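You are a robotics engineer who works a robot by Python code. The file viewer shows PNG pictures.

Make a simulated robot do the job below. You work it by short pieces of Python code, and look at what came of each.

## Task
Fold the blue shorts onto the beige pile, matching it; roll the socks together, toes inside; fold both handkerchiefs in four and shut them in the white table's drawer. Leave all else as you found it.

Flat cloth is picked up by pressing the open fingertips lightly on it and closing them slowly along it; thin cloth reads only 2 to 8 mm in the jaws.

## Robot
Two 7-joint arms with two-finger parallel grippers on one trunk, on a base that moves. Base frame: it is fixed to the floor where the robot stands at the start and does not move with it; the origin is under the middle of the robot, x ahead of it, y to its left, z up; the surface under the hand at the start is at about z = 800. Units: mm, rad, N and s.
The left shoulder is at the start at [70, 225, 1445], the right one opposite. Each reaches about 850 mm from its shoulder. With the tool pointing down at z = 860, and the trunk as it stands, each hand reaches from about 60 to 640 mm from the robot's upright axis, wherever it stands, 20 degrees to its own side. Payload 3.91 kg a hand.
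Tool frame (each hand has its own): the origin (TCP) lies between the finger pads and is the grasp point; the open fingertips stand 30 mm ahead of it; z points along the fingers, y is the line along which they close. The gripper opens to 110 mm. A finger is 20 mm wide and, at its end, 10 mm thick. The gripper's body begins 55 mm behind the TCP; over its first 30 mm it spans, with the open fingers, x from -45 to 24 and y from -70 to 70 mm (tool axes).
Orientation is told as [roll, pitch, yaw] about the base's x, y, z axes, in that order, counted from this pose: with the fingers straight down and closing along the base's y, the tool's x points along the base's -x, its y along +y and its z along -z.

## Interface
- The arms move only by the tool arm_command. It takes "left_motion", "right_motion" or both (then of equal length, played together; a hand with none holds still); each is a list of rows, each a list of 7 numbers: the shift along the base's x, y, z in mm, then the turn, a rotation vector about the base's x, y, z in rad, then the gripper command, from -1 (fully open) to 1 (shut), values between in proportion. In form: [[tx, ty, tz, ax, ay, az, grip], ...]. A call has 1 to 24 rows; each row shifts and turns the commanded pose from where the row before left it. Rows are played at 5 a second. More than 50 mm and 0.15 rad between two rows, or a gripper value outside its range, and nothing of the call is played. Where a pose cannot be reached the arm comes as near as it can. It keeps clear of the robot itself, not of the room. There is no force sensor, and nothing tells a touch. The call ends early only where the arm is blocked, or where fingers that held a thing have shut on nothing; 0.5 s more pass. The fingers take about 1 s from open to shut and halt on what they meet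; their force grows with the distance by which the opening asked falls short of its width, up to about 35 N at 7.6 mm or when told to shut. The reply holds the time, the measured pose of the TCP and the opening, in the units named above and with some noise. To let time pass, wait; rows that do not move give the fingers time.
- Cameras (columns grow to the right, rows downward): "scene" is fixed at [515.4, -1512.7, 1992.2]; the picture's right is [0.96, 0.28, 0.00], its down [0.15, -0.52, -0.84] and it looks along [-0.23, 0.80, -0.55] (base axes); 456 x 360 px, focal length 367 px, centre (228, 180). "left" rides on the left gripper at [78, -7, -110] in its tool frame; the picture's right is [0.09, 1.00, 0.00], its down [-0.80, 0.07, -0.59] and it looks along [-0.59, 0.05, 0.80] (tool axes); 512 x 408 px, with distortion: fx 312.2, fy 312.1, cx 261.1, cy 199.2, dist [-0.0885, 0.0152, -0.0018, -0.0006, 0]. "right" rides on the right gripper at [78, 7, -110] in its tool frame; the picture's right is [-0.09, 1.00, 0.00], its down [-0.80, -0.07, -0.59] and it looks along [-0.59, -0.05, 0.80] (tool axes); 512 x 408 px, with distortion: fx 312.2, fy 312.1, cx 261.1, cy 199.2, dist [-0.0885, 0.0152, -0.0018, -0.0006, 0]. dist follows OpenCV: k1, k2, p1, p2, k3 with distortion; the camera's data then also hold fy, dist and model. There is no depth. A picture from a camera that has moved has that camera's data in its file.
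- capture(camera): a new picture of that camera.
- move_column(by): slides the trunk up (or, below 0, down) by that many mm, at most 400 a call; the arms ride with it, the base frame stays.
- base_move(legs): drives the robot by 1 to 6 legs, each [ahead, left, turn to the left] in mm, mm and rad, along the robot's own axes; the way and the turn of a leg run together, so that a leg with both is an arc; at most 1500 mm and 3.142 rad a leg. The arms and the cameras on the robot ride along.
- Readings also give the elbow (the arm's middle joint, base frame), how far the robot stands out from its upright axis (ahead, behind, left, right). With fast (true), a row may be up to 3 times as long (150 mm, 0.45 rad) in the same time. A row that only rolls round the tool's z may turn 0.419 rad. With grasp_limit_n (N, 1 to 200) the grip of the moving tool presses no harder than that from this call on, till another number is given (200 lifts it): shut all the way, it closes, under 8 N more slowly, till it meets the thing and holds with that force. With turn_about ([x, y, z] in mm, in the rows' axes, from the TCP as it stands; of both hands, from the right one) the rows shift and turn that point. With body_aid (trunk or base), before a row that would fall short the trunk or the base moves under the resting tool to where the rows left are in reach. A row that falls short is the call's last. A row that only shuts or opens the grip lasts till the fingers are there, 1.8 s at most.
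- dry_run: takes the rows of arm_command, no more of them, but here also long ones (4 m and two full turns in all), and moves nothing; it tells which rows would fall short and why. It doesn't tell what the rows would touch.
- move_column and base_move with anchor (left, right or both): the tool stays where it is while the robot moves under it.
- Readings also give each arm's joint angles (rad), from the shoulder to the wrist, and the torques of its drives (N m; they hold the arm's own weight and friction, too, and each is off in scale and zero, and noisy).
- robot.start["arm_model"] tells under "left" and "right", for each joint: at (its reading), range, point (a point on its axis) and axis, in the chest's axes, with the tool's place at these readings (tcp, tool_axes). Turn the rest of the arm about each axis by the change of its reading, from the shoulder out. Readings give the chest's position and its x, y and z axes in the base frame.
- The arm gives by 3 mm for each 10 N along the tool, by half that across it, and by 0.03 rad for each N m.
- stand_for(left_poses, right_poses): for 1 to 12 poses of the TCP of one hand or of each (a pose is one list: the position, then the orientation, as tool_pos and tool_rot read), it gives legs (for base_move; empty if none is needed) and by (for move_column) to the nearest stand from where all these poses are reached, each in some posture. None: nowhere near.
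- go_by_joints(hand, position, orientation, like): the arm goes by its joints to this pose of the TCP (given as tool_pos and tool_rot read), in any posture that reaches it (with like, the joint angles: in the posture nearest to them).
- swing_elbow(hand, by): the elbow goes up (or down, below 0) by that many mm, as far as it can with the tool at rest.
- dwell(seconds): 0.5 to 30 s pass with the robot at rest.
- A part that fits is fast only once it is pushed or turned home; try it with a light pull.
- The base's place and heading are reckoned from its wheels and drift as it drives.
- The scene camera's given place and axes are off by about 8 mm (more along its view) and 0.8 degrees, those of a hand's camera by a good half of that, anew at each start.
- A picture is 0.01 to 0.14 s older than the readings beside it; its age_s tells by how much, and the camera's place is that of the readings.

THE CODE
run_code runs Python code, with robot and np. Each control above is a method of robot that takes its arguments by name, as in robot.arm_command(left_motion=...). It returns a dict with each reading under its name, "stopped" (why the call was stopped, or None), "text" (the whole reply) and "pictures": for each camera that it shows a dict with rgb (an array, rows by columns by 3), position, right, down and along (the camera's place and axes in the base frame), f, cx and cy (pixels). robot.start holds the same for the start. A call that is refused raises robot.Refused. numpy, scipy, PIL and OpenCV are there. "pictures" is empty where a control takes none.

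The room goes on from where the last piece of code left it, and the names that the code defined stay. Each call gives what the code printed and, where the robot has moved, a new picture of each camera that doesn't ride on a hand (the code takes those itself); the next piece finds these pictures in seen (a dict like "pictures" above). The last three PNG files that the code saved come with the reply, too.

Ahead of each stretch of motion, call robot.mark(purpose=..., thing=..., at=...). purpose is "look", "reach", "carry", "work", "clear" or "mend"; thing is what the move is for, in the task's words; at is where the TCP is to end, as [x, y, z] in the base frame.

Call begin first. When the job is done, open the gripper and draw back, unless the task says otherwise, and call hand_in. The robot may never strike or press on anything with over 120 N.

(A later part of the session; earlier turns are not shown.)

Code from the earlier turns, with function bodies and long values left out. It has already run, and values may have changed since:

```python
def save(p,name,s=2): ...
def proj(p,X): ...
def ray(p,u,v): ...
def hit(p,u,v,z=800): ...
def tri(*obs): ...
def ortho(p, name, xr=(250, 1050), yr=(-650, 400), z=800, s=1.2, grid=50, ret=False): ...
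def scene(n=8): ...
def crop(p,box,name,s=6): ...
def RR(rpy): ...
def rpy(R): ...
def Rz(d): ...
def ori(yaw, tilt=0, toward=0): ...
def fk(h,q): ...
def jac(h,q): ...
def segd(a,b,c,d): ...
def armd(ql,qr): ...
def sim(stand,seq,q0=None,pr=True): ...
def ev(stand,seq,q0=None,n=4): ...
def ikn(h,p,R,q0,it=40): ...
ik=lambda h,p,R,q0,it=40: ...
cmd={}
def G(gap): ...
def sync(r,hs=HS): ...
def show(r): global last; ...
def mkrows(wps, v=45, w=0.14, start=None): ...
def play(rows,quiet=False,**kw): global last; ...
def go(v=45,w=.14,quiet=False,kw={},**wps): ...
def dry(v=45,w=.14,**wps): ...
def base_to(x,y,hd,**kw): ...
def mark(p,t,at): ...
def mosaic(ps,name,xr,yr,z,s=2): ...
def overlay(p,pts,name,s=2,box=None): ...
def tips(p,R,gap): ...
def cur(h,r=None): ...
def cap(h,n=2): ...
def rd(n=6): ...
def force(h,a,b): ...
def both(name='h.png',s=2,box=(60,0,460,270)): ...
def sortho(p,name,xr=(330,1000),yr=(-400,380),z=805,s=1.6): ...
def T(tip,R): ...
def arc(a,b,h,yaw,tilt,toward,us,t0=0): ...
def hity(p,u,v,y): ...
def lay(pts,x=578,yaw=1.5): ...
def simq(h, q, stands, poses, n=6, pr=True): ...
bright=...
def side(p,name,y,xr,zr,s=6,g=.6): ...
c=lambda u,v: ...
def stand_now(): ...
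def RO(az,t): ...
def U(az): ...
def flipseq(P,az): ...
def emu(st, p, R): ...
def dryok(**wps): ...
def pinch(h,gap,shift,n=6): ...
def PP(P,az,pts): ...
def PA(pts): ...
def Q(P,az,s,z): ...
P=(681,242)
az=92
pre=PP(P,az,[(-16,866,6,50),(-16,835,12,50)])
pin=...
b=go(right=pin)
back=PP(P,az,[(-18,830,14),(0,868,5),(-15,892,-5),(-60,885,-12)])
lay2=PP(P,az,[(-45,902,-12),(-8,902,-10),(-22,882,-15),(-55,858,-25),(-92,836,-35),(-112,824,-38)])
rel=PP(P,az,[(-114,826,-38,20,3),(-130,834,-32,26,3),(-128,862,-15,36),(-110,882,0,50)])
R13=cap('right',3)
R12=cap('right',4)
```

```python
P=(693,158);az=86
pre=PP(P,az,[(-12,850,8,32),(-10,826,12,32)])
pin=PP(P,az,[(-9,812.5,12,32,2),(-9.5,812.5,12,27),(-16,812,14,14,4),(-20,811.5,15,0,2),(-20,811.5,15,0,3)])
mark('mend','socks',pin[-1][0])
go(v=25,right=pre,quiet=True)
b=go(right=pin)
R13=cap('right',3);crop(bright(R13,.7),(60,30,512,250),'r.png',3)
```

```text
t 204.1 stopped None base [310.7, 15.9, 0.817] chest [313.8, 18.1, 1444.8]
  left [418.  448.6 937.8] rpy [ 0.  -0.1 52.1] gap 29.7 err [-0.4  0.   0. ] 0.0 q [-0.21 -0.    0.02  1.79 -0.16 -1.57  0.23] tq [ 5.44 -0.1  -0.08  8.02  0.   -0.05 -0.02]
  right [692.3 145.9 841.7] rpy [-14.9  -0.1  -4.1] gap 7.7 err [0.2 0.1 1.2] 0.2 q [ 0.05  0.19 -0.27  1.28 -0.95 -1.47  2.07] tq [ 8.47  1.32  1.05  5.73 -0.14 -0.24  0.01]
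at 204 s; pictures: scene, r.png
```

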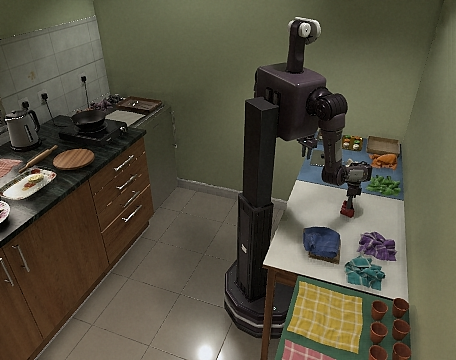

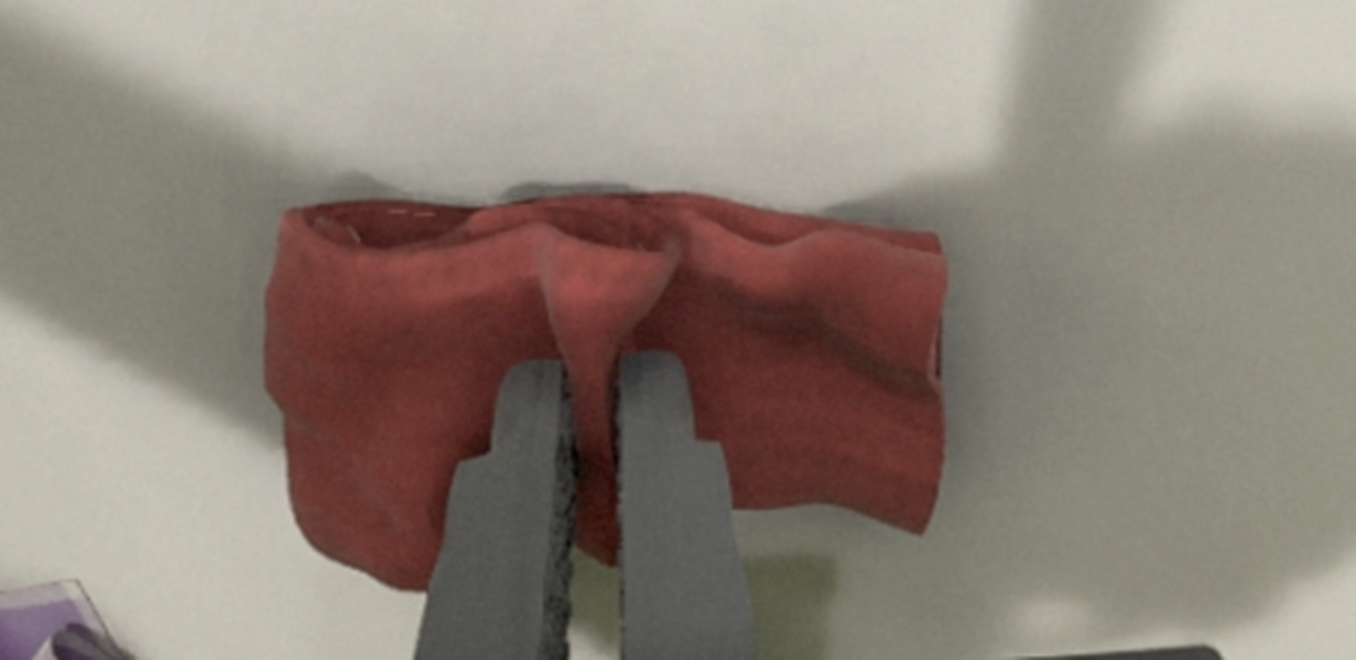

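```python
C=np.array([688,152,0.])
w=PP(P,az,[(-19,808,12),(50,808,12)])+PA([(Q(C,86,52,840),84,10),(Q(C,80,32,872),78,4),(Q(C,70,0,882),70,-6),(Q(C,54,-40,868),60,-18),(Q(C,54,-68,838),55,-28),(Q(C,54,-80,817),54,-33)])
rel=PA([(Q(C,54,-82,819),54,-33,18,3),(Q(C,54,-96,828),54,-28,24,2),(Q(C,54,-92,858),54,-12,36),(Q(C,54,-55,878),56,0,50)])
tx=dryok(right=[x[:3] for x in w+rel]);print(tx)
if 'every' in tx:
    mark('mend','socks',w[-1][0])
    go(v=22,right=w,quiet=True)
    R13=cap('right',3);crop(bright(R13,.7),(60,30,512,250),'b.png',3)
    go(v=22,right=rel)
    R12=cap('right',4);crop(bright(R12,.7),(60,30,512,250),'r.png',3)
    ortho(bright(R12,.7),'o.png',(580,800),(20,280),812,5)
```

```text
every row is in reach
t 215.6 stopped None base [310.7, 15.9, 0.817] chest [313.3, 18.7, 1445.4]
  left [417.9 449.4 937.5] rpy [ 0.  -0.1 52.1] gap 29.7 err [-0.5  0.8 -0.3] 0.0 q [-0.21 -0.    0.02  1.78 -0.16 -1.57  0.23] tq [ 5.01 -0.56  0.22  8.19 -0.08 -0.05 -0.06]
  right [655.2 108.3 908.6] rpy [ -0.3   0.  -34.3] gap 50.2 err [-0.5  0.8  0.6] 0.4 q [-0.4   0.14 -0.05  1.86 -0.77 -1.42  2.28] tq [2.66 1.4  0.01 7.37 0.06 0.09 0.03]
at 216 s; pictures: scene, b.png, r.png, o.png
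```

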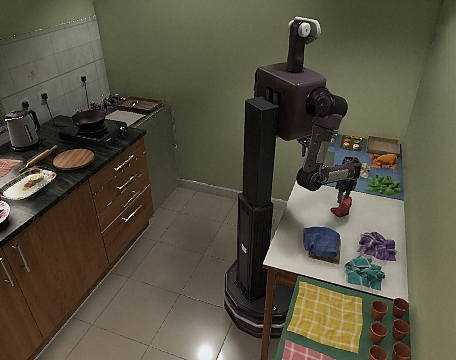

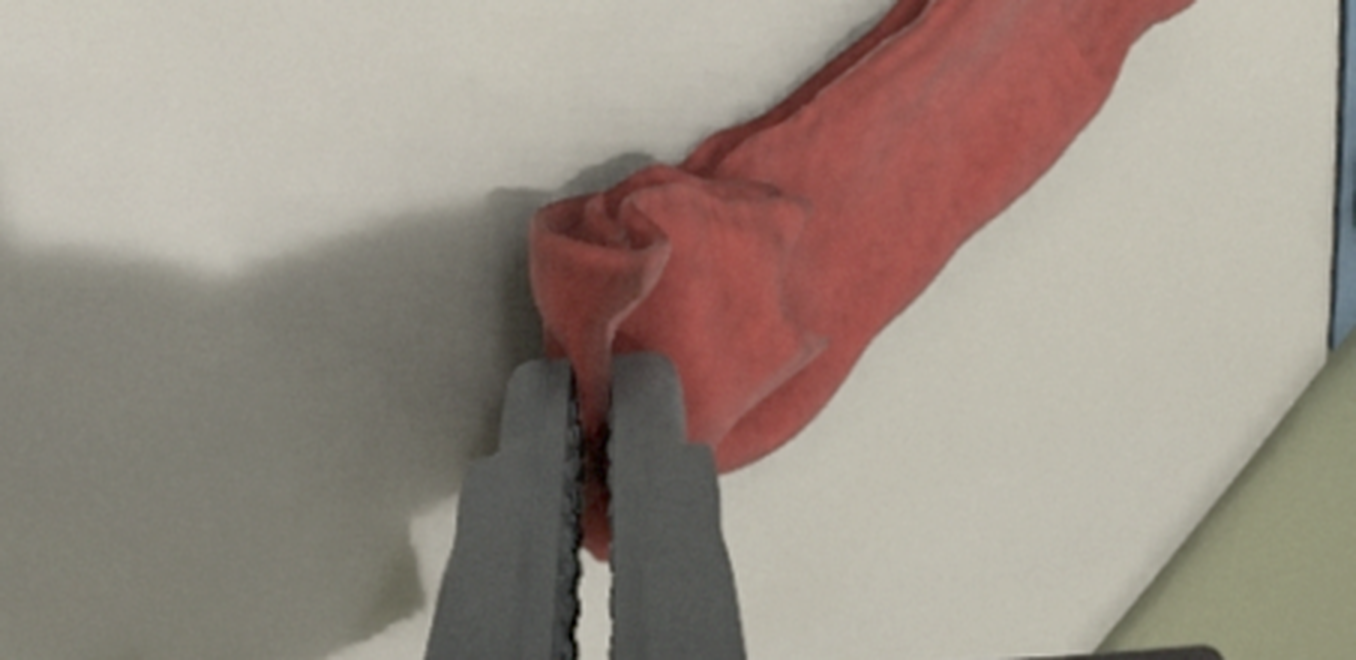

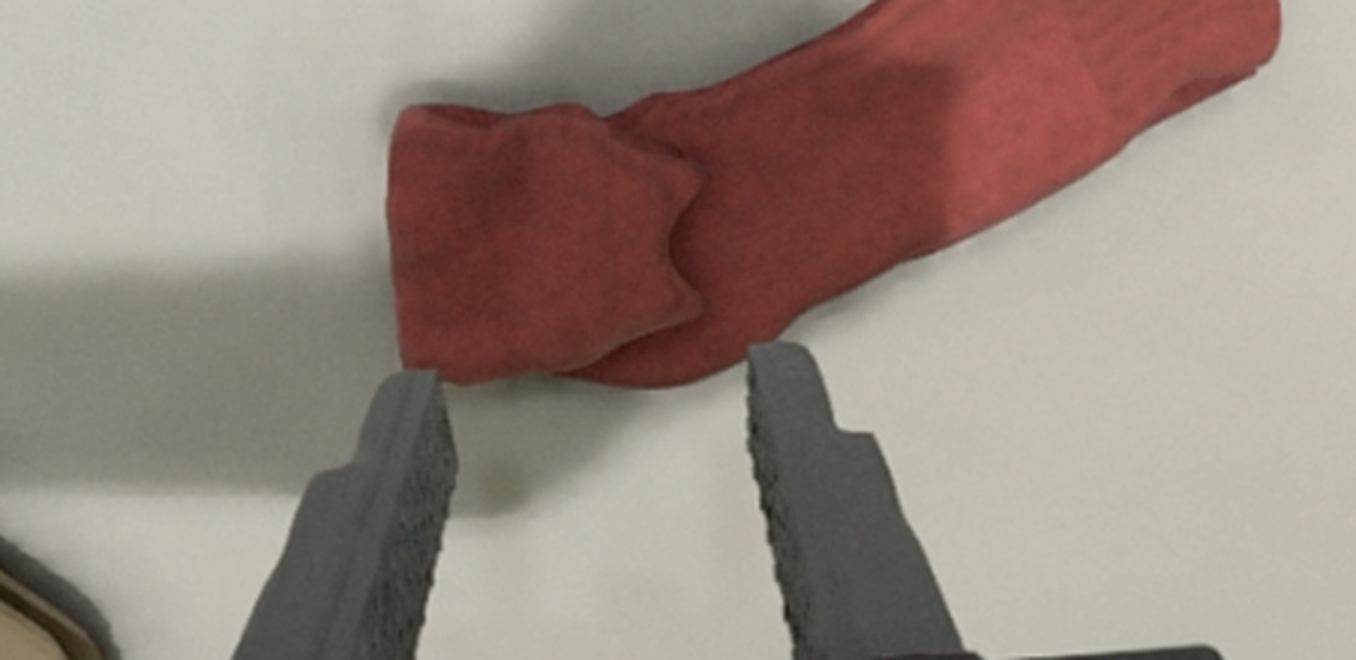

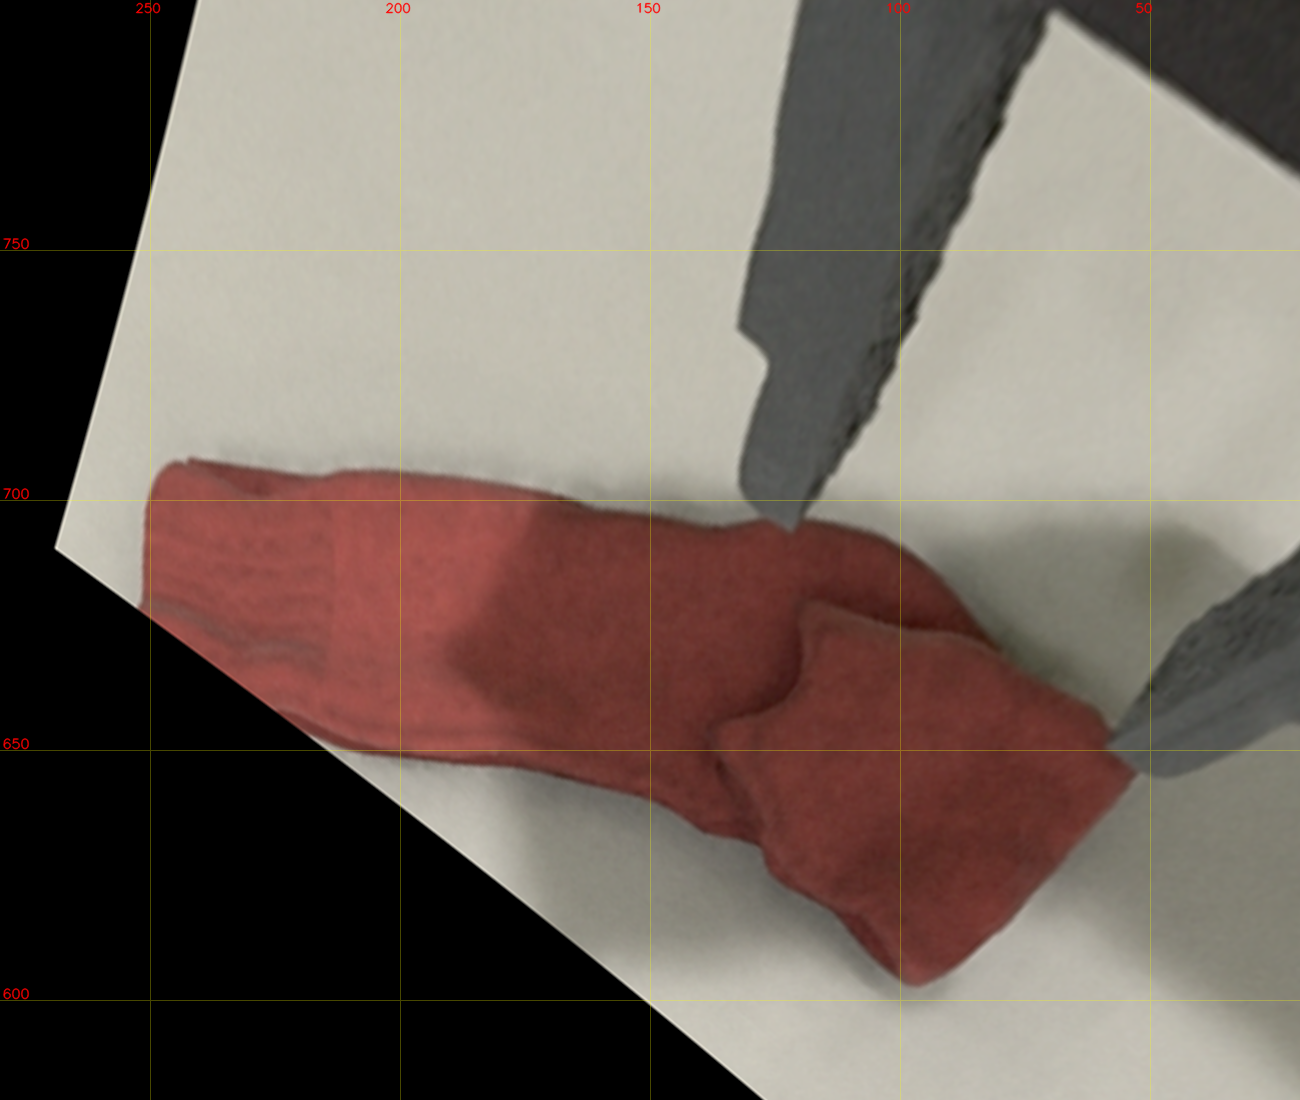

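```python
P=(625,75);az=53
pre=PP(P,az,[(50,850,6,28),(51,824,10,28)])
pin=PP(P,az,[(51,808,10,27,2),(50.5,808,10,22),(46,807.6,12,13,3),(41,807.3,13,0,2),(41,807.3,13,0,3)])
mark('mend','socks',pin[-1][0])
go(v=25,right=pre,quiet=True)
R13=cap('right',3);crop(bright(R13,.7),(100,30,460,250),'b.png',3)
b=go(right=pin)
R13=cap('right',3);crop(bright(R13,.7),(100,30,460,250),'r.png',3)
```

```text
t 220.0 stopped None base [310.7, 15.9, 0.817] chest [313.6, 17.8, 1444.7]
  left [418.  448.6 937.8] rpy [ 0.  -0.1 52.1] gap 29.7 err [-0.4  0.   0. ] 0.0 q [-0.21 -0.    0.02  1.79 -0.16 -1.57  0.23] tq [ 5.43  0.04 -0.07  7.91 -0.03 -0.06 -0.02]
  right [653.8 113.4 837.8] rpy [-12.9   0.1 -36.9] gap 4.0 err [0.1 0.3 1.3] 0.2 q [-0.19  0.09 -0.08  1.47 -0.74 -1.47  2.28] tq [ 5.35  0.77  0.03  5.99 -0.19 -0.19  0.03]
at 220 s; pictures: scene, b.png, r.png
```

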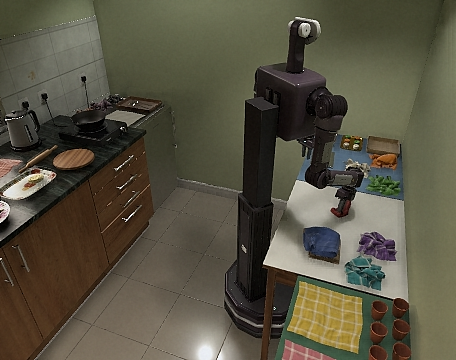

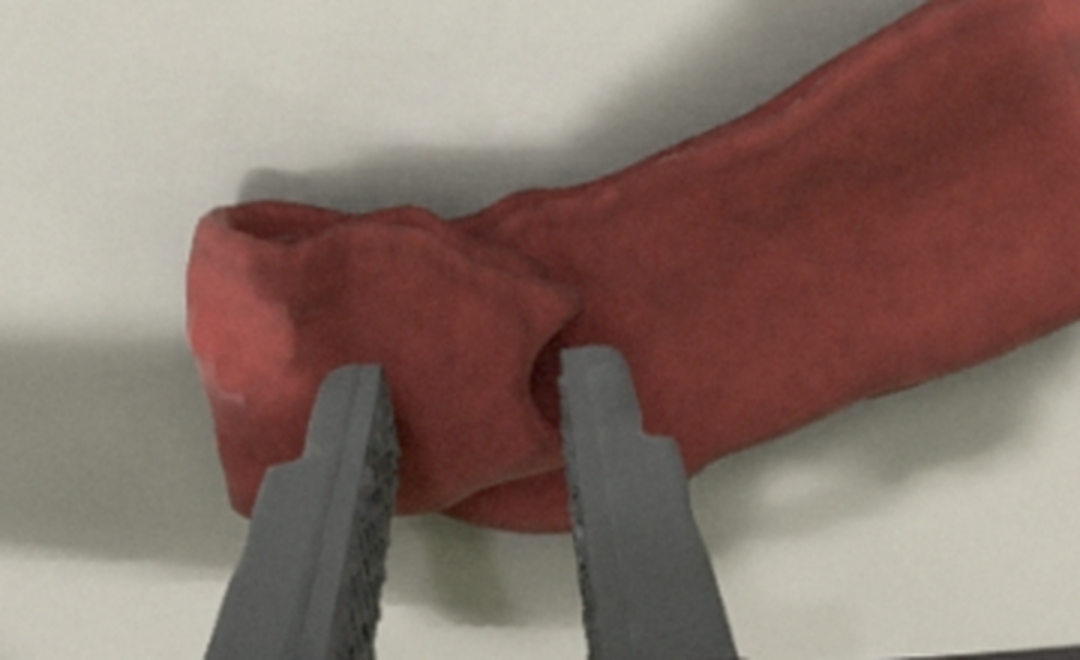

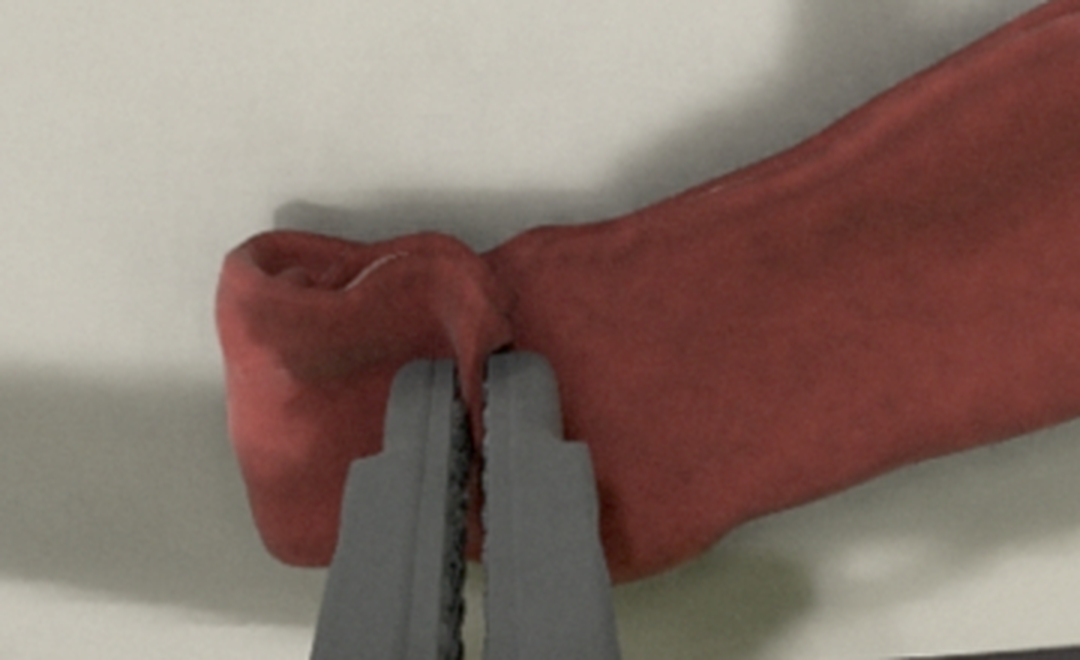

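```python
w=PP(P,az,[(32,828,10),(12,846,4),(-14,848,-4)])
mark('mend','socks',w[-1][0])
go(v=18,right=w)
R13=cap('right',3);crop(bright(R13,.7),(100,30,460,250),'r.png',3)
S2=scene(6);crop(S2,(320,175,380,235),'a.png',14)
```

```text
t 221.8 stopped None base [310.7, 15.8, 0.817] chest [313.4, 17.1, 1445.3]
  left [418.4 448.6 937.9] rpy [ 0.  -0.1 52.1] gap 29.7 err [0.  0.  0.1] 0.0 q [-0.21 -0.    0.02  1.78 -0.16 -1.57  0.23] tq [ 5.51  0.3   0.03  7.91 -0.02  0.05  0.01]
  right [615.3  62.3 879.1] rpy [  3.8   0.2 -37. ] gap 3.7 err [-0.   0.2  1.2] 0.3 q [-0.54  0.48 -0.31  1.92 -0.49 -1.13  2.45] tq [ 0.97  2.46  1.71  6.98 -0.04  0.01  0.04]
at 222 s; pictures: scene, r.png, a.png
```

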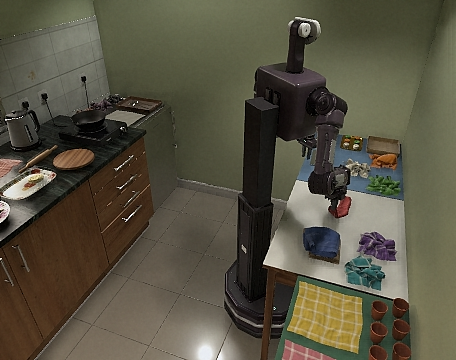

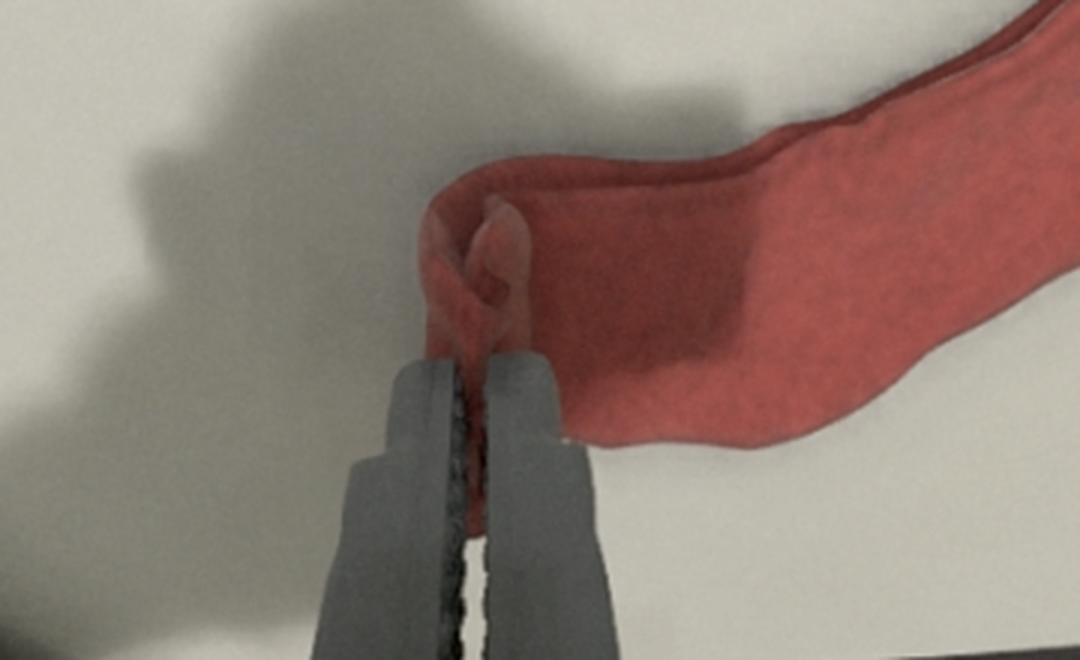

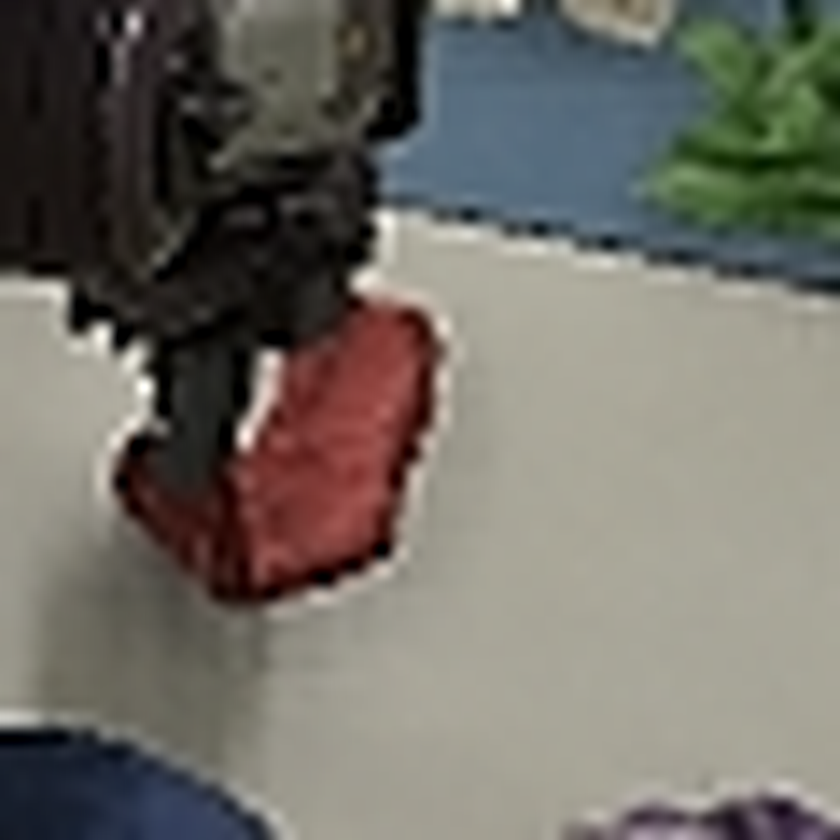

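```python
w=PP(P,az,[(-34,838,-10),(-47,820,-10)])
w2=PP(P,az,[(-44,828,8),(-32,832,28),(-18,826,42),(-11,817,45)])
print(dryok(right=[x[:3] for x in w+w2]))
mark('mend','socks',w2[-1][0])
go(v=18,right=w,quiet=True)
R13=cap('right',3);crop(bright(R13,.7),(100,30,460,250),'b.png',3)
go(v=18,right=w2)
R13=cap('right',3);crop(bright(R13,.7),(100,30,460,250),'r.png',3)
```

```text
every row is in reach
t 225.2 stopped None base [310.7, 15.9, 0.817] chest [314.3, 18.5, 1445.1]
  left [418.1 448.7 937.7] rpy [ 0.  -0.1 52.1] gap 29.7 err [-0.3  0.1 -0.1] 0.0 q [-0.21 -0.    0.02  1.79 -0.16 -1.57  0.23] tq [ 4.79 -0.49  0.08  8.22 -0.01 -0.03 -0.01]
  right [631.3  84.1 839.2] rpy [-45.2   0.  -36.8] gap 3.5 err [0.2 0.9 1. ] 0.3 q [ 0.05 -0.1   0.16  1.03 -0.78 -1.96  2.2 ] tq [ 7.82 -1.14 -1.12  5.18 -0.42 -0.51  0.01]
at 225 s; pictures: scene, b.png, r.png
```

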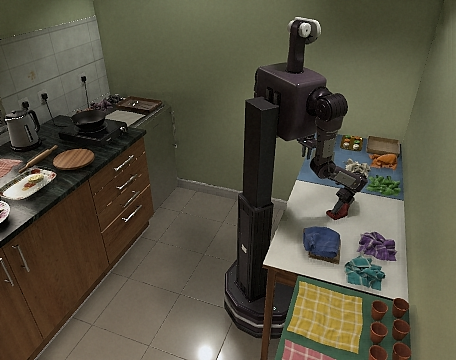

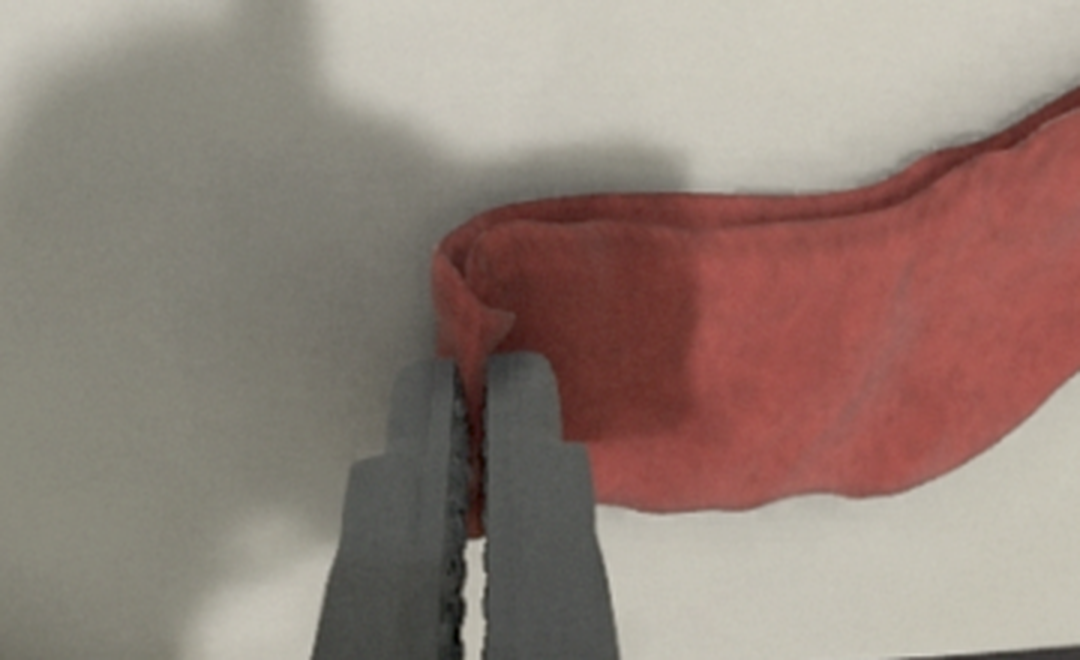

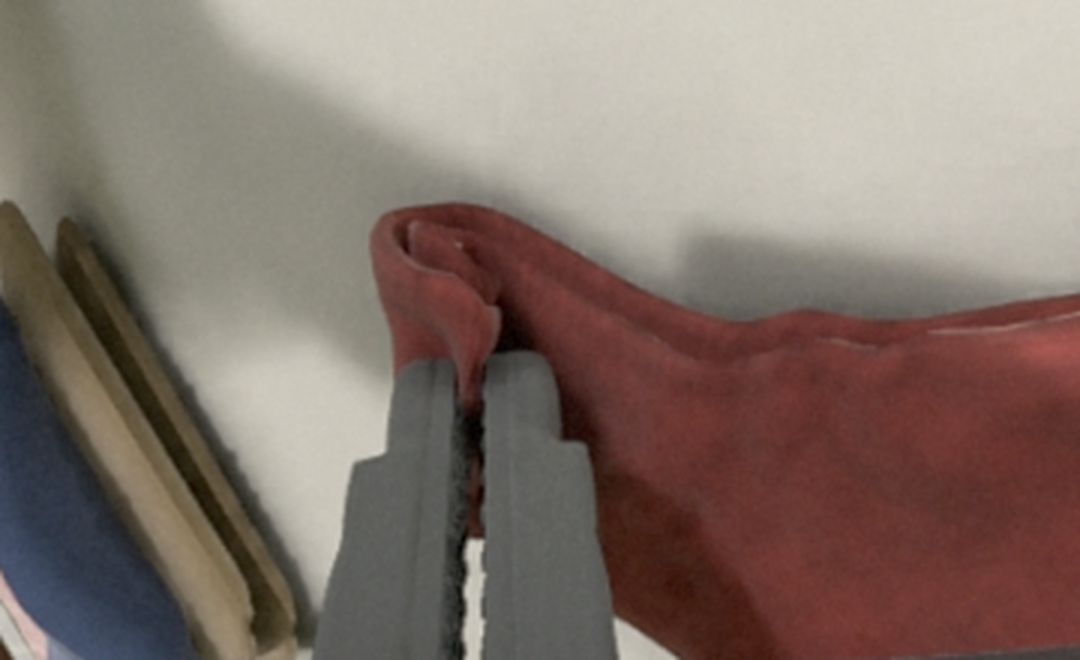

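```python
rel=PP(P,az,[(-9,819,45,14,3),(2,821,40,16,2),(2,846,20,28),(-18,868,-4,40)])
print(dryok(right=[x[:3] for x in rel]))
mark('work','socks',rel[1][0])
go(v=18,right=rel)
R12=cap('right',4);crop(bright(R12,.7),(100,30,512,250),'r.png',3)
ortho(bright(R12,.7),'o.png',(560,740),(0,220),812,5)
```

```text
every row is in reach
t 228.3 stopped None base [310.7, 15.8, 0.817] chest [314.0, 15.6, 1444.8]
  left [418.8 447.6 937.9] rpy [ 0.1 -0.1 52.1] gap 29.7 err [ 0.4 -1.   0.1] 0.1 q [-0.21 -0.    0.02  1.78 -0.16 -1.57  0.23] tq [ 5.96  0.48  0.05  8.17  0.03 -0.16  0.02]
  right [612.9  58.7 899. ] rpy [  4.1   0.3 -37. ] gap 40.0 err [-0.  -0.3  1.1] 0.3 q [-0.56  0.5  -0.28  2.   -0.58 -1.16  2.54] tq [ 0.01  2.35  1.4   7.17 -0.05  0.16 -0.04]
at 228 s; pictures: scene, r.png, o.png
```

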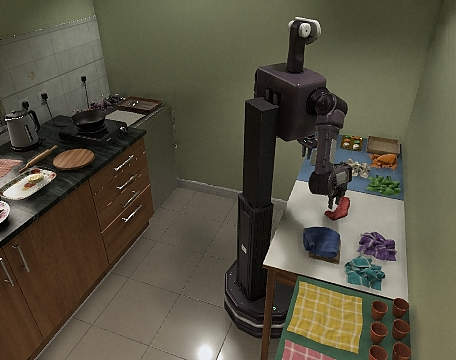

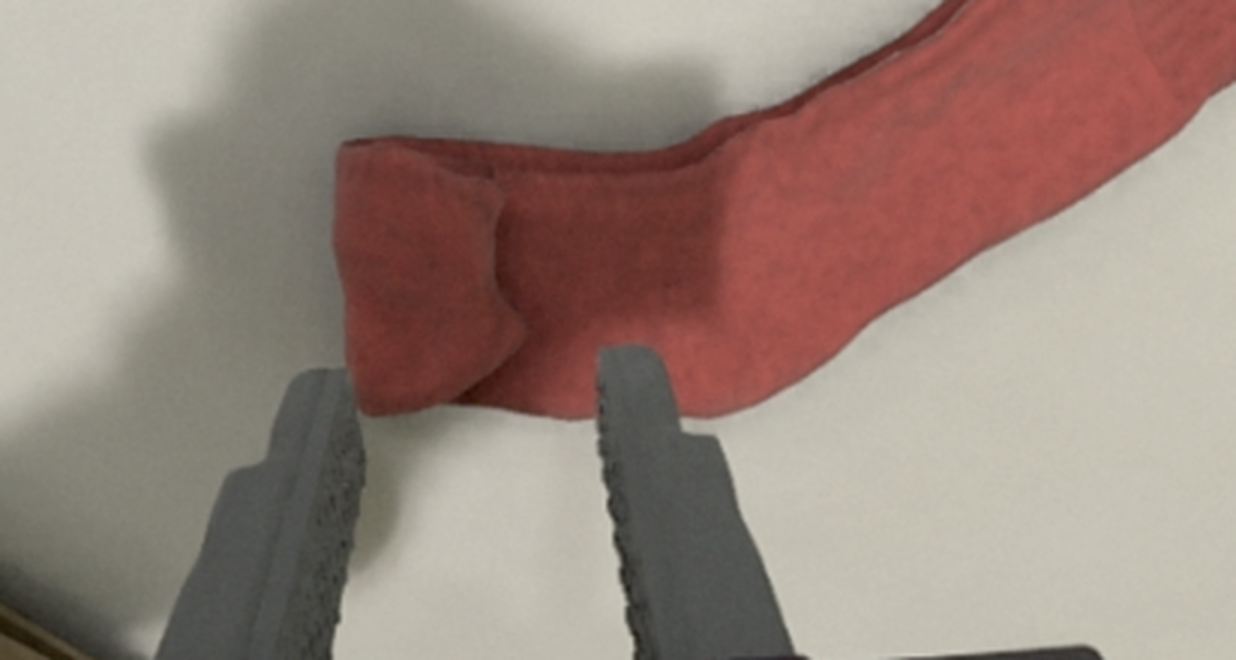

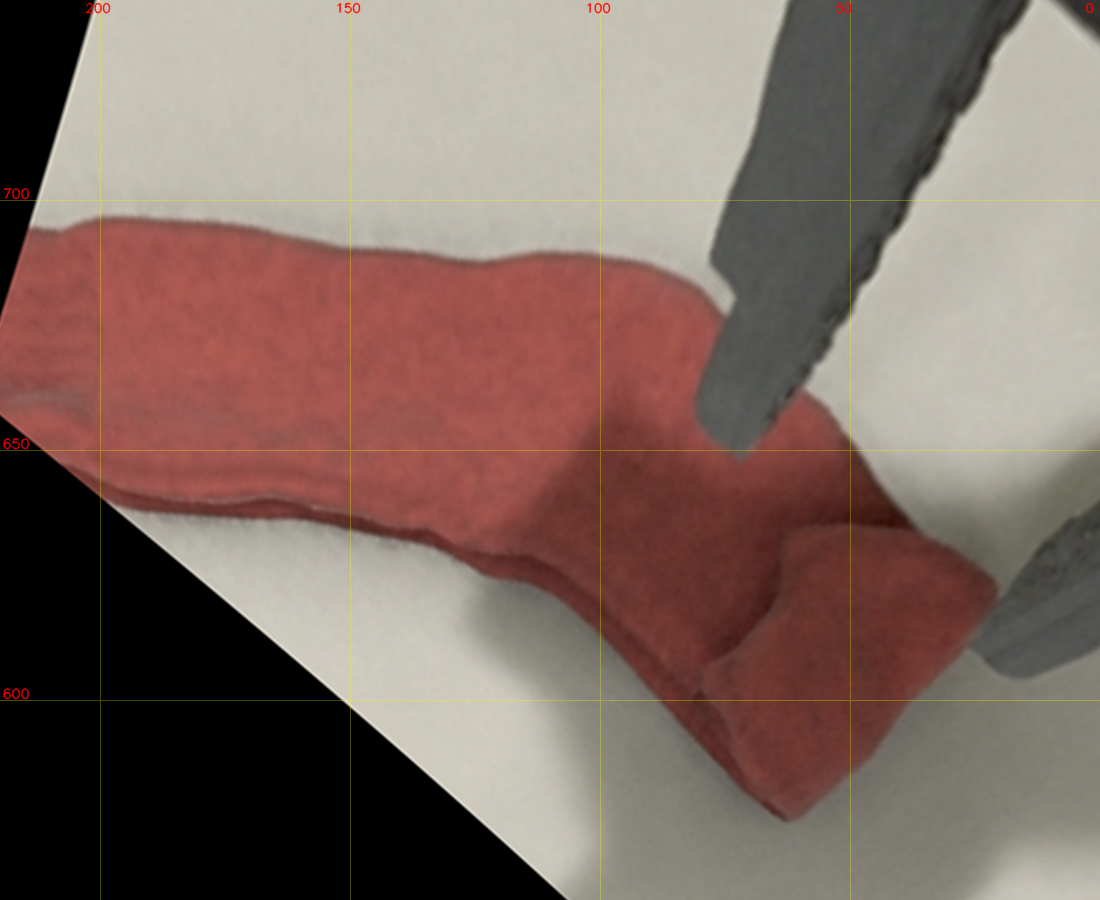

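```python
R12=cap('right',4);crop(bright(R12,.7),(100,30,512,250),'r.png',3);ortho(bright(R12,.7),'o.png',(560,780),(0,260),815,5)
import inspect
print(cmd)
```

```text
{'left': [array([418.4, 448.6, 937.8]), array([[-0.61, -0.79,  0.  ],
       [-0.79,  0.61,  0.  ],
       [-0.  ,  0.  , -1.  ]]), 0.4545454545454546], 'right': [array([612.91,  58.95, 897.93]), array([[-0.8 ,  0.6 ,  0.04],
       [ 0.6 ,  0.8 ,  0.06],
       [-0.  ,  0.07, -1.  ]]), 0.2727272727272727]}
at 228 s; pictures: r.png, o.png
```

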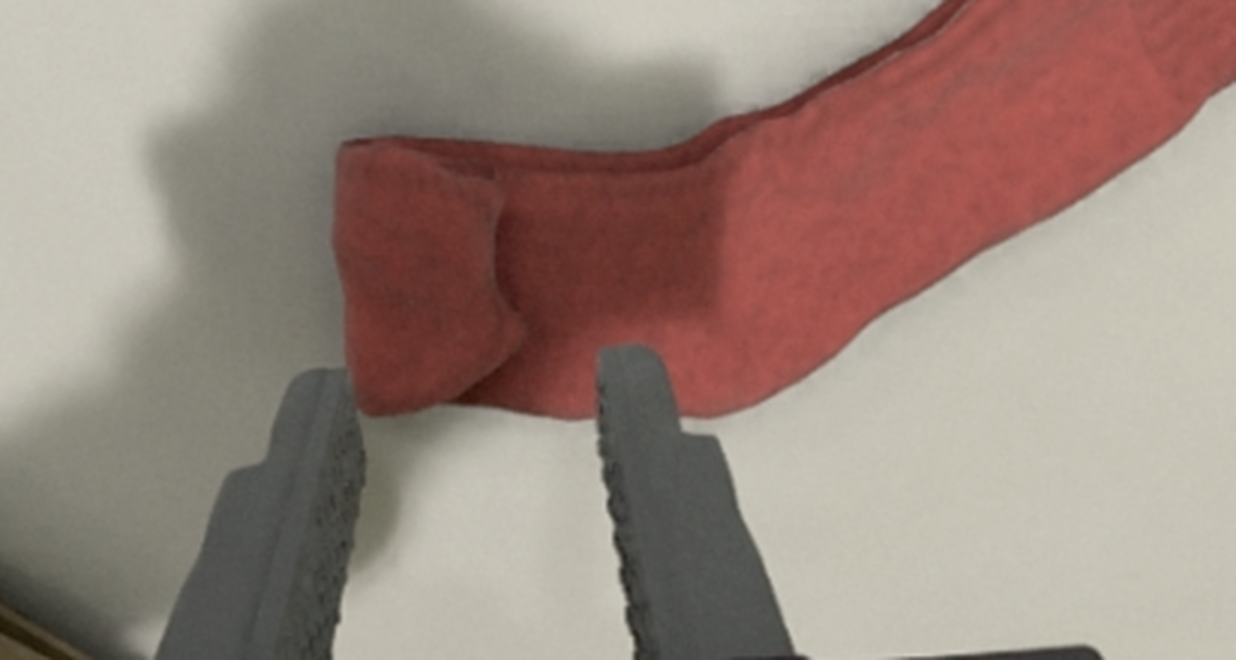

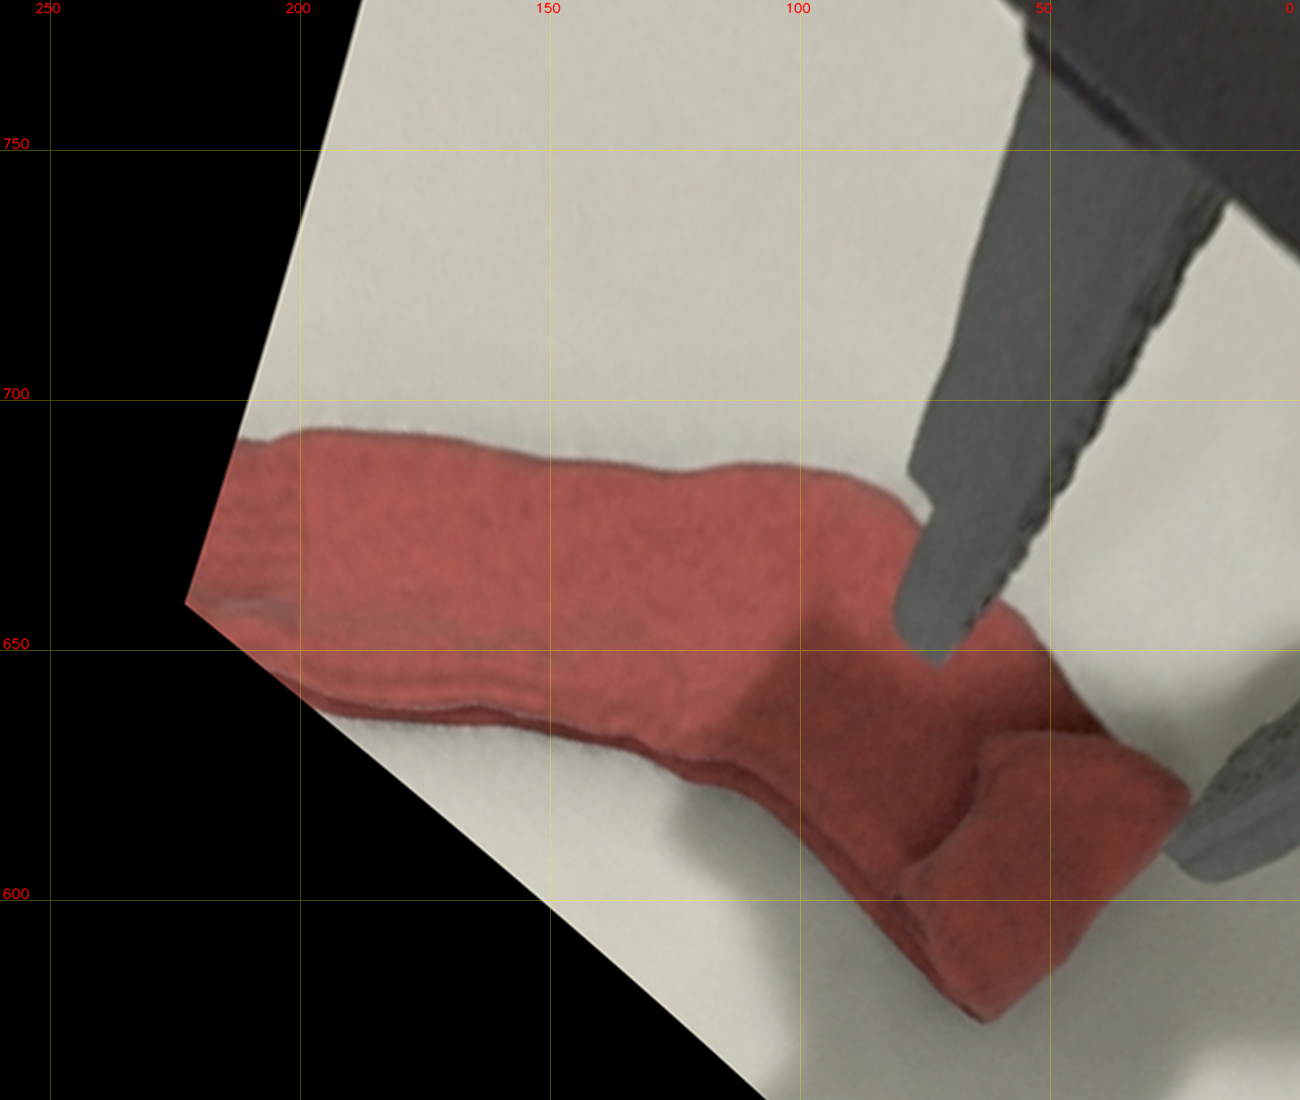

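```python
P=(598,42);az=48
pre=PP(P,az,[(7,840,-12,32),(7,820,-12,32)])
pin=PP(P,az,[(7,803.8,-12,32,2),(7.5,803.8,-12,27),(15,803.6,-18,14,4),(20,803.6,-22,0,2),(20,803.9,-22,0,3)])
C=Q(P,az,40,0)
arcF=PA([(Q(P,az,23,820),48,-12),(Q(P,az,31,831),49,4),(Q(C,52,1,834),52,20),(Q(C,55,11,830),54,35),(Q(C,56,18,822),56,45)])
print(dryok(right=pre+pin+arcF))
mark('reach','socks',pin[0][0]);r0=go(right=pre)
mark('work','socks',arcF[-1][0]);r1=go(right=pin)
Ra=cap('right',3);crop(bright(Ra,.7),(100,30,512,300),'a.png',2)
if r1['right_opening' if 'right_opening' in r1 else [k for k in r1 if 'right' in k and ('open' in k or 'grip' in k)][0]]>3:
    r2=go(right=arcF,v=20)
    Rb=cap('right',3);crop(bright(Rb,.7),(100,30,512,300),'b.png',3)
    Lb=cap('left',3);save(Lb,'l.png') if False else None
```

```text
every row is in reach
t 229.6 stopped None base [310.7, 15.9, 0.817] chest [313.6, 16.6, 1444.9]
  left [418.5 448.3 938. ] rpy [ 0.  -0.2 52.1] gap 29.7 err [ 0.1 -0.3  0.2] 0.1 q [-0.21 -0.    0.02  1.78 -0.16 -1.57  0.23] tq [ 5.14  0.01 -0.1   8.18 -0.01 -0.04  0.  ]
  right [598.1  42.3 850.5] rpy [ 11.8   0.2 -42.1] gap 31.9 err [-0.4 -0.3  1.2] 0.3 q [-0.53  0.7  -0.64  1.89  0.02 -0.92  2.44] tq [-0.69  4.12  1.33  6.59  0.21  0.2   0.01]
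t 232.8 stopped None base [310.7, 15.8, 0.817] chest [312.9, 16.3, 1444.8]
  left [418.3 448.4 937.9] rpy [ 0.  -0.2 52.1] gap 29.7 err [-0.1 -0.2  0.1] 0.1 q [-0.21 -0.    0.02  1.78 -0.16 -1.57  0.23] tq [ 5.04 -0.1   0.06  8.09 -0.01 -0.04 -0.03]
  right [602.6  47.9 833.8] rpy [ 21.7  -0.2 -42.2] gap 7.3 err [-1.3 -0.6  2.1] 0.4 q [-0.49  0.7  -0.8   1.79  0.35 -0.72  2.3 ] tq [-0.72  3.98  0.37  5.23  0.4   0.32 -0.05]
Traceback (most recent call last):
  File "code79", line 10, in <module>
    if r1['right_opening' if 'right_opening' in r1 else [k for k in r1 if 'right' in k and ('open' in k or 'grip' in k)][0]]>3:
                                                        ~~~~~~~~~~~~~~~~~~~~~~~~~~~~~~~~~~~~~~~~~~~~~~~~~~~~~~~~~~~~~~~~^^^
IndexError: list index out of range
at 233 s; pictures: scene, a.png
```

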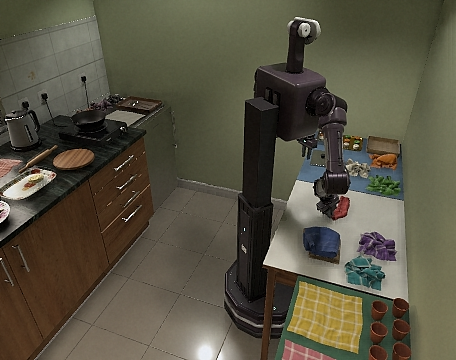

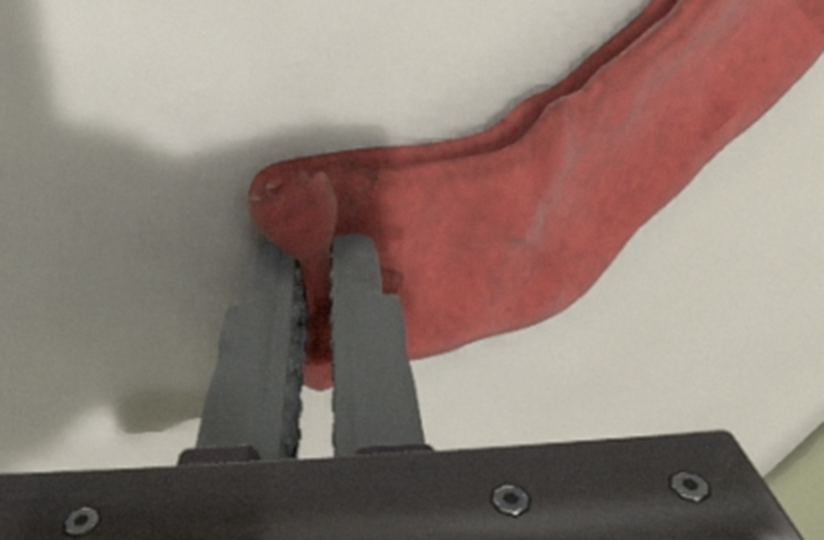

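```python
print([k for k in r1 if k not in('text','pictures')])
r2=go(right=arcF,v=20)
Rb=cap('right',3);crop(bright(Rb,.7),(100,30,512,300),'b.png',3)
ortho(bright(Rb,.7),'o.png',(560,780),(0,260),815,4)
```

```text
['stopped', 'time_s', 'left_tool_pos', 'left_tool_rot', 'left_finger_gap', 'left_joint angles', 'left_joint torques', 'left_elbow', 'right_tool_pos', 'right_tool_rot', 'right_finger_gap', 'right_joint angles', 'right_joint torques', 'right_elbow', "right joints allow a turn about the tool's z of", 'trunk travel left (down, up)', 'robot x, y, heading', 'stands out', 'chest position', 'chest axes']
t 235.6 stopped None base [310.7, 15.9, 0.817] chest [314.0, 18.5, 1445.1]
  left [417.8 448.7 937.8] rpy [ 0.  -0.1 52.1] gap 29.7 err [-0.6  0.1  0. ] 0.0 q [-0.22 -0.    0.02  1.79 -0.16 -1.57  0.23] tq [ 4.86 -0.46  0.04  8.18 -0.03 -0.07  0.  ]
  right [646.2 104.5 844.1] rpy [-45.3   0.  -34.1] gap 6.8 err [-0.5  0.3  0.9] 0.3 q [ 0.14 -0.09  0.12  0.95 -0.77 -1.96  2.18] tq [ 9.66 -1.43 -0.86  5.63 -0.42 -0.5   0.03]
at 236 s; pictures: scene, b.png, o.png
```

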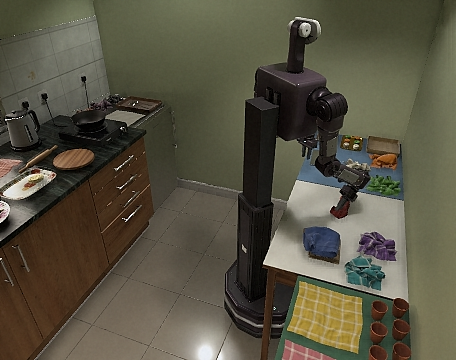

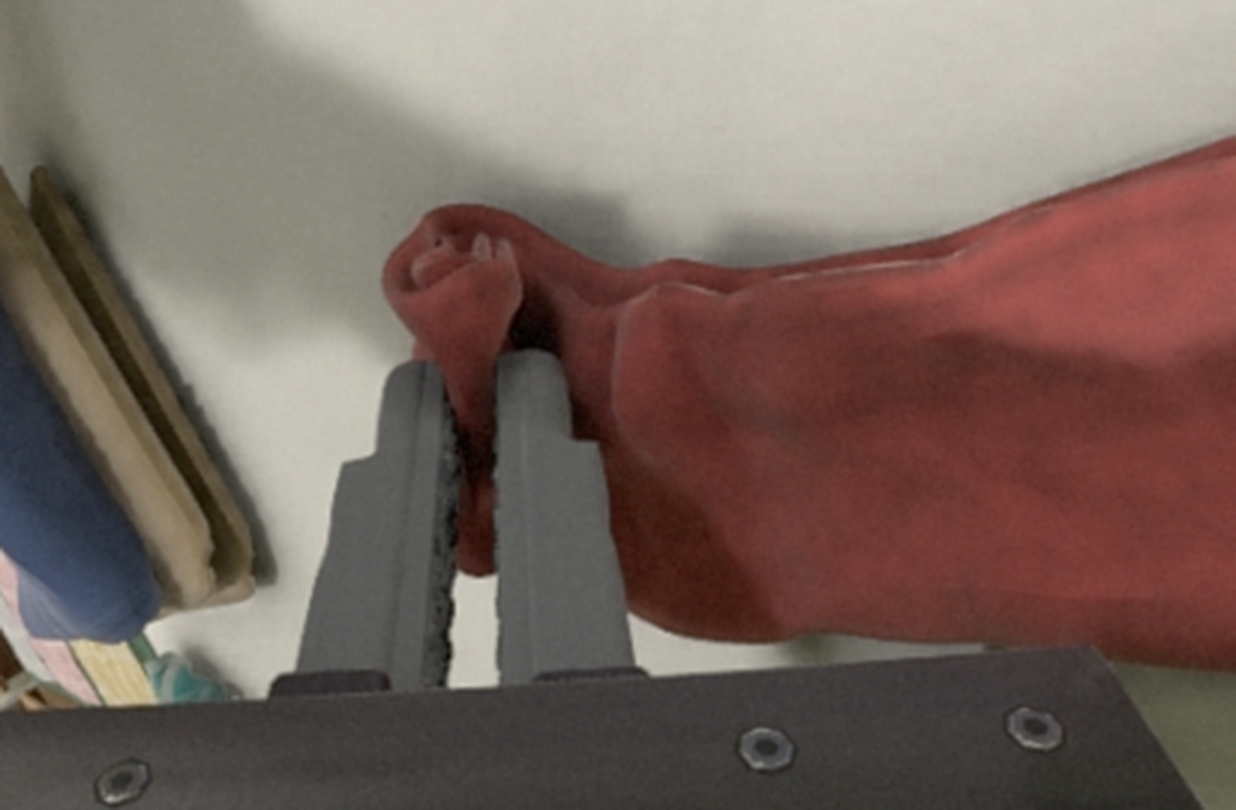

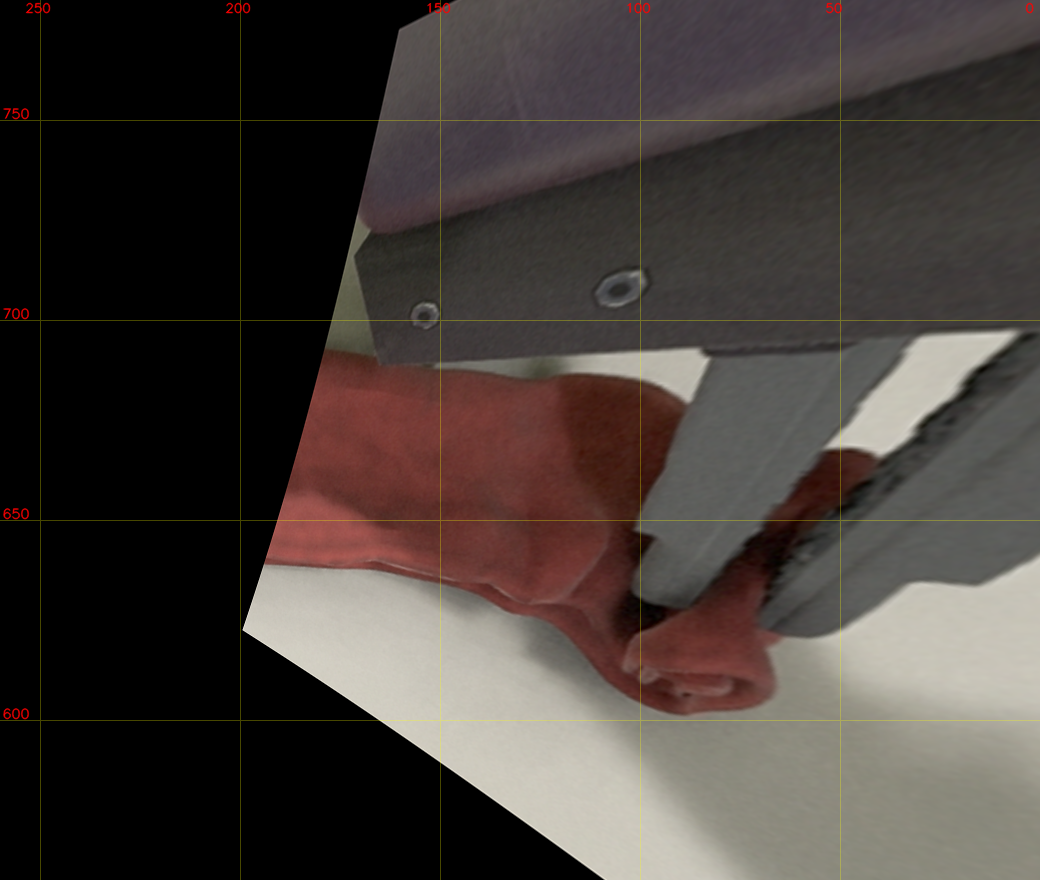

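```python
rel=PP(C,56,[(20,821,45),(21,822,45,17,3),(30,822,41,17,2),(40,823,38,17,2),(40,850,22,30),(22,872,2,40)])
print(dryok(right=rel))
mark('clear','socks',rel[-1][0]);r2=go(right=rel,v=25)
R12=cap('right',4);crop(bright(R12,.7),(100,30,512,250),'r.png',3);ortho(bright(R12,.7),'o.png',(560,780),(0,260),815,5)
```

```text
every row is in reach
t 244.0 stopped None base [310.7, 15.8, 0.817] chest [313.6, 15.8, 1445.5]
  left [418.5 447.7 938.2] rpy [ 0.  -0.2 52.1] gap 29.7 err [ 0.1 -0.9  0.4] 0.1 q [-0.21 -0.    0.02  1.78 -0.16 -1.57  0.23] tq [ 6.07  0.63 -0.2   7.67  0.06 -0.04  0.03]
  right [637.9  90.5 903.5] rpy [ -2.1   0.2 -34. ] gap 39.8 err [ 0.2 -0.3  1.5] 0.2 q [-0.41  0.18 -0.06  1.86 -0.95 -1.4   2.48] tq [ 3.37  0.81  0.54  6.64 -0.16 -0.07 -0.03]
at 244 s; pictures: scene, r.png, o.png
```

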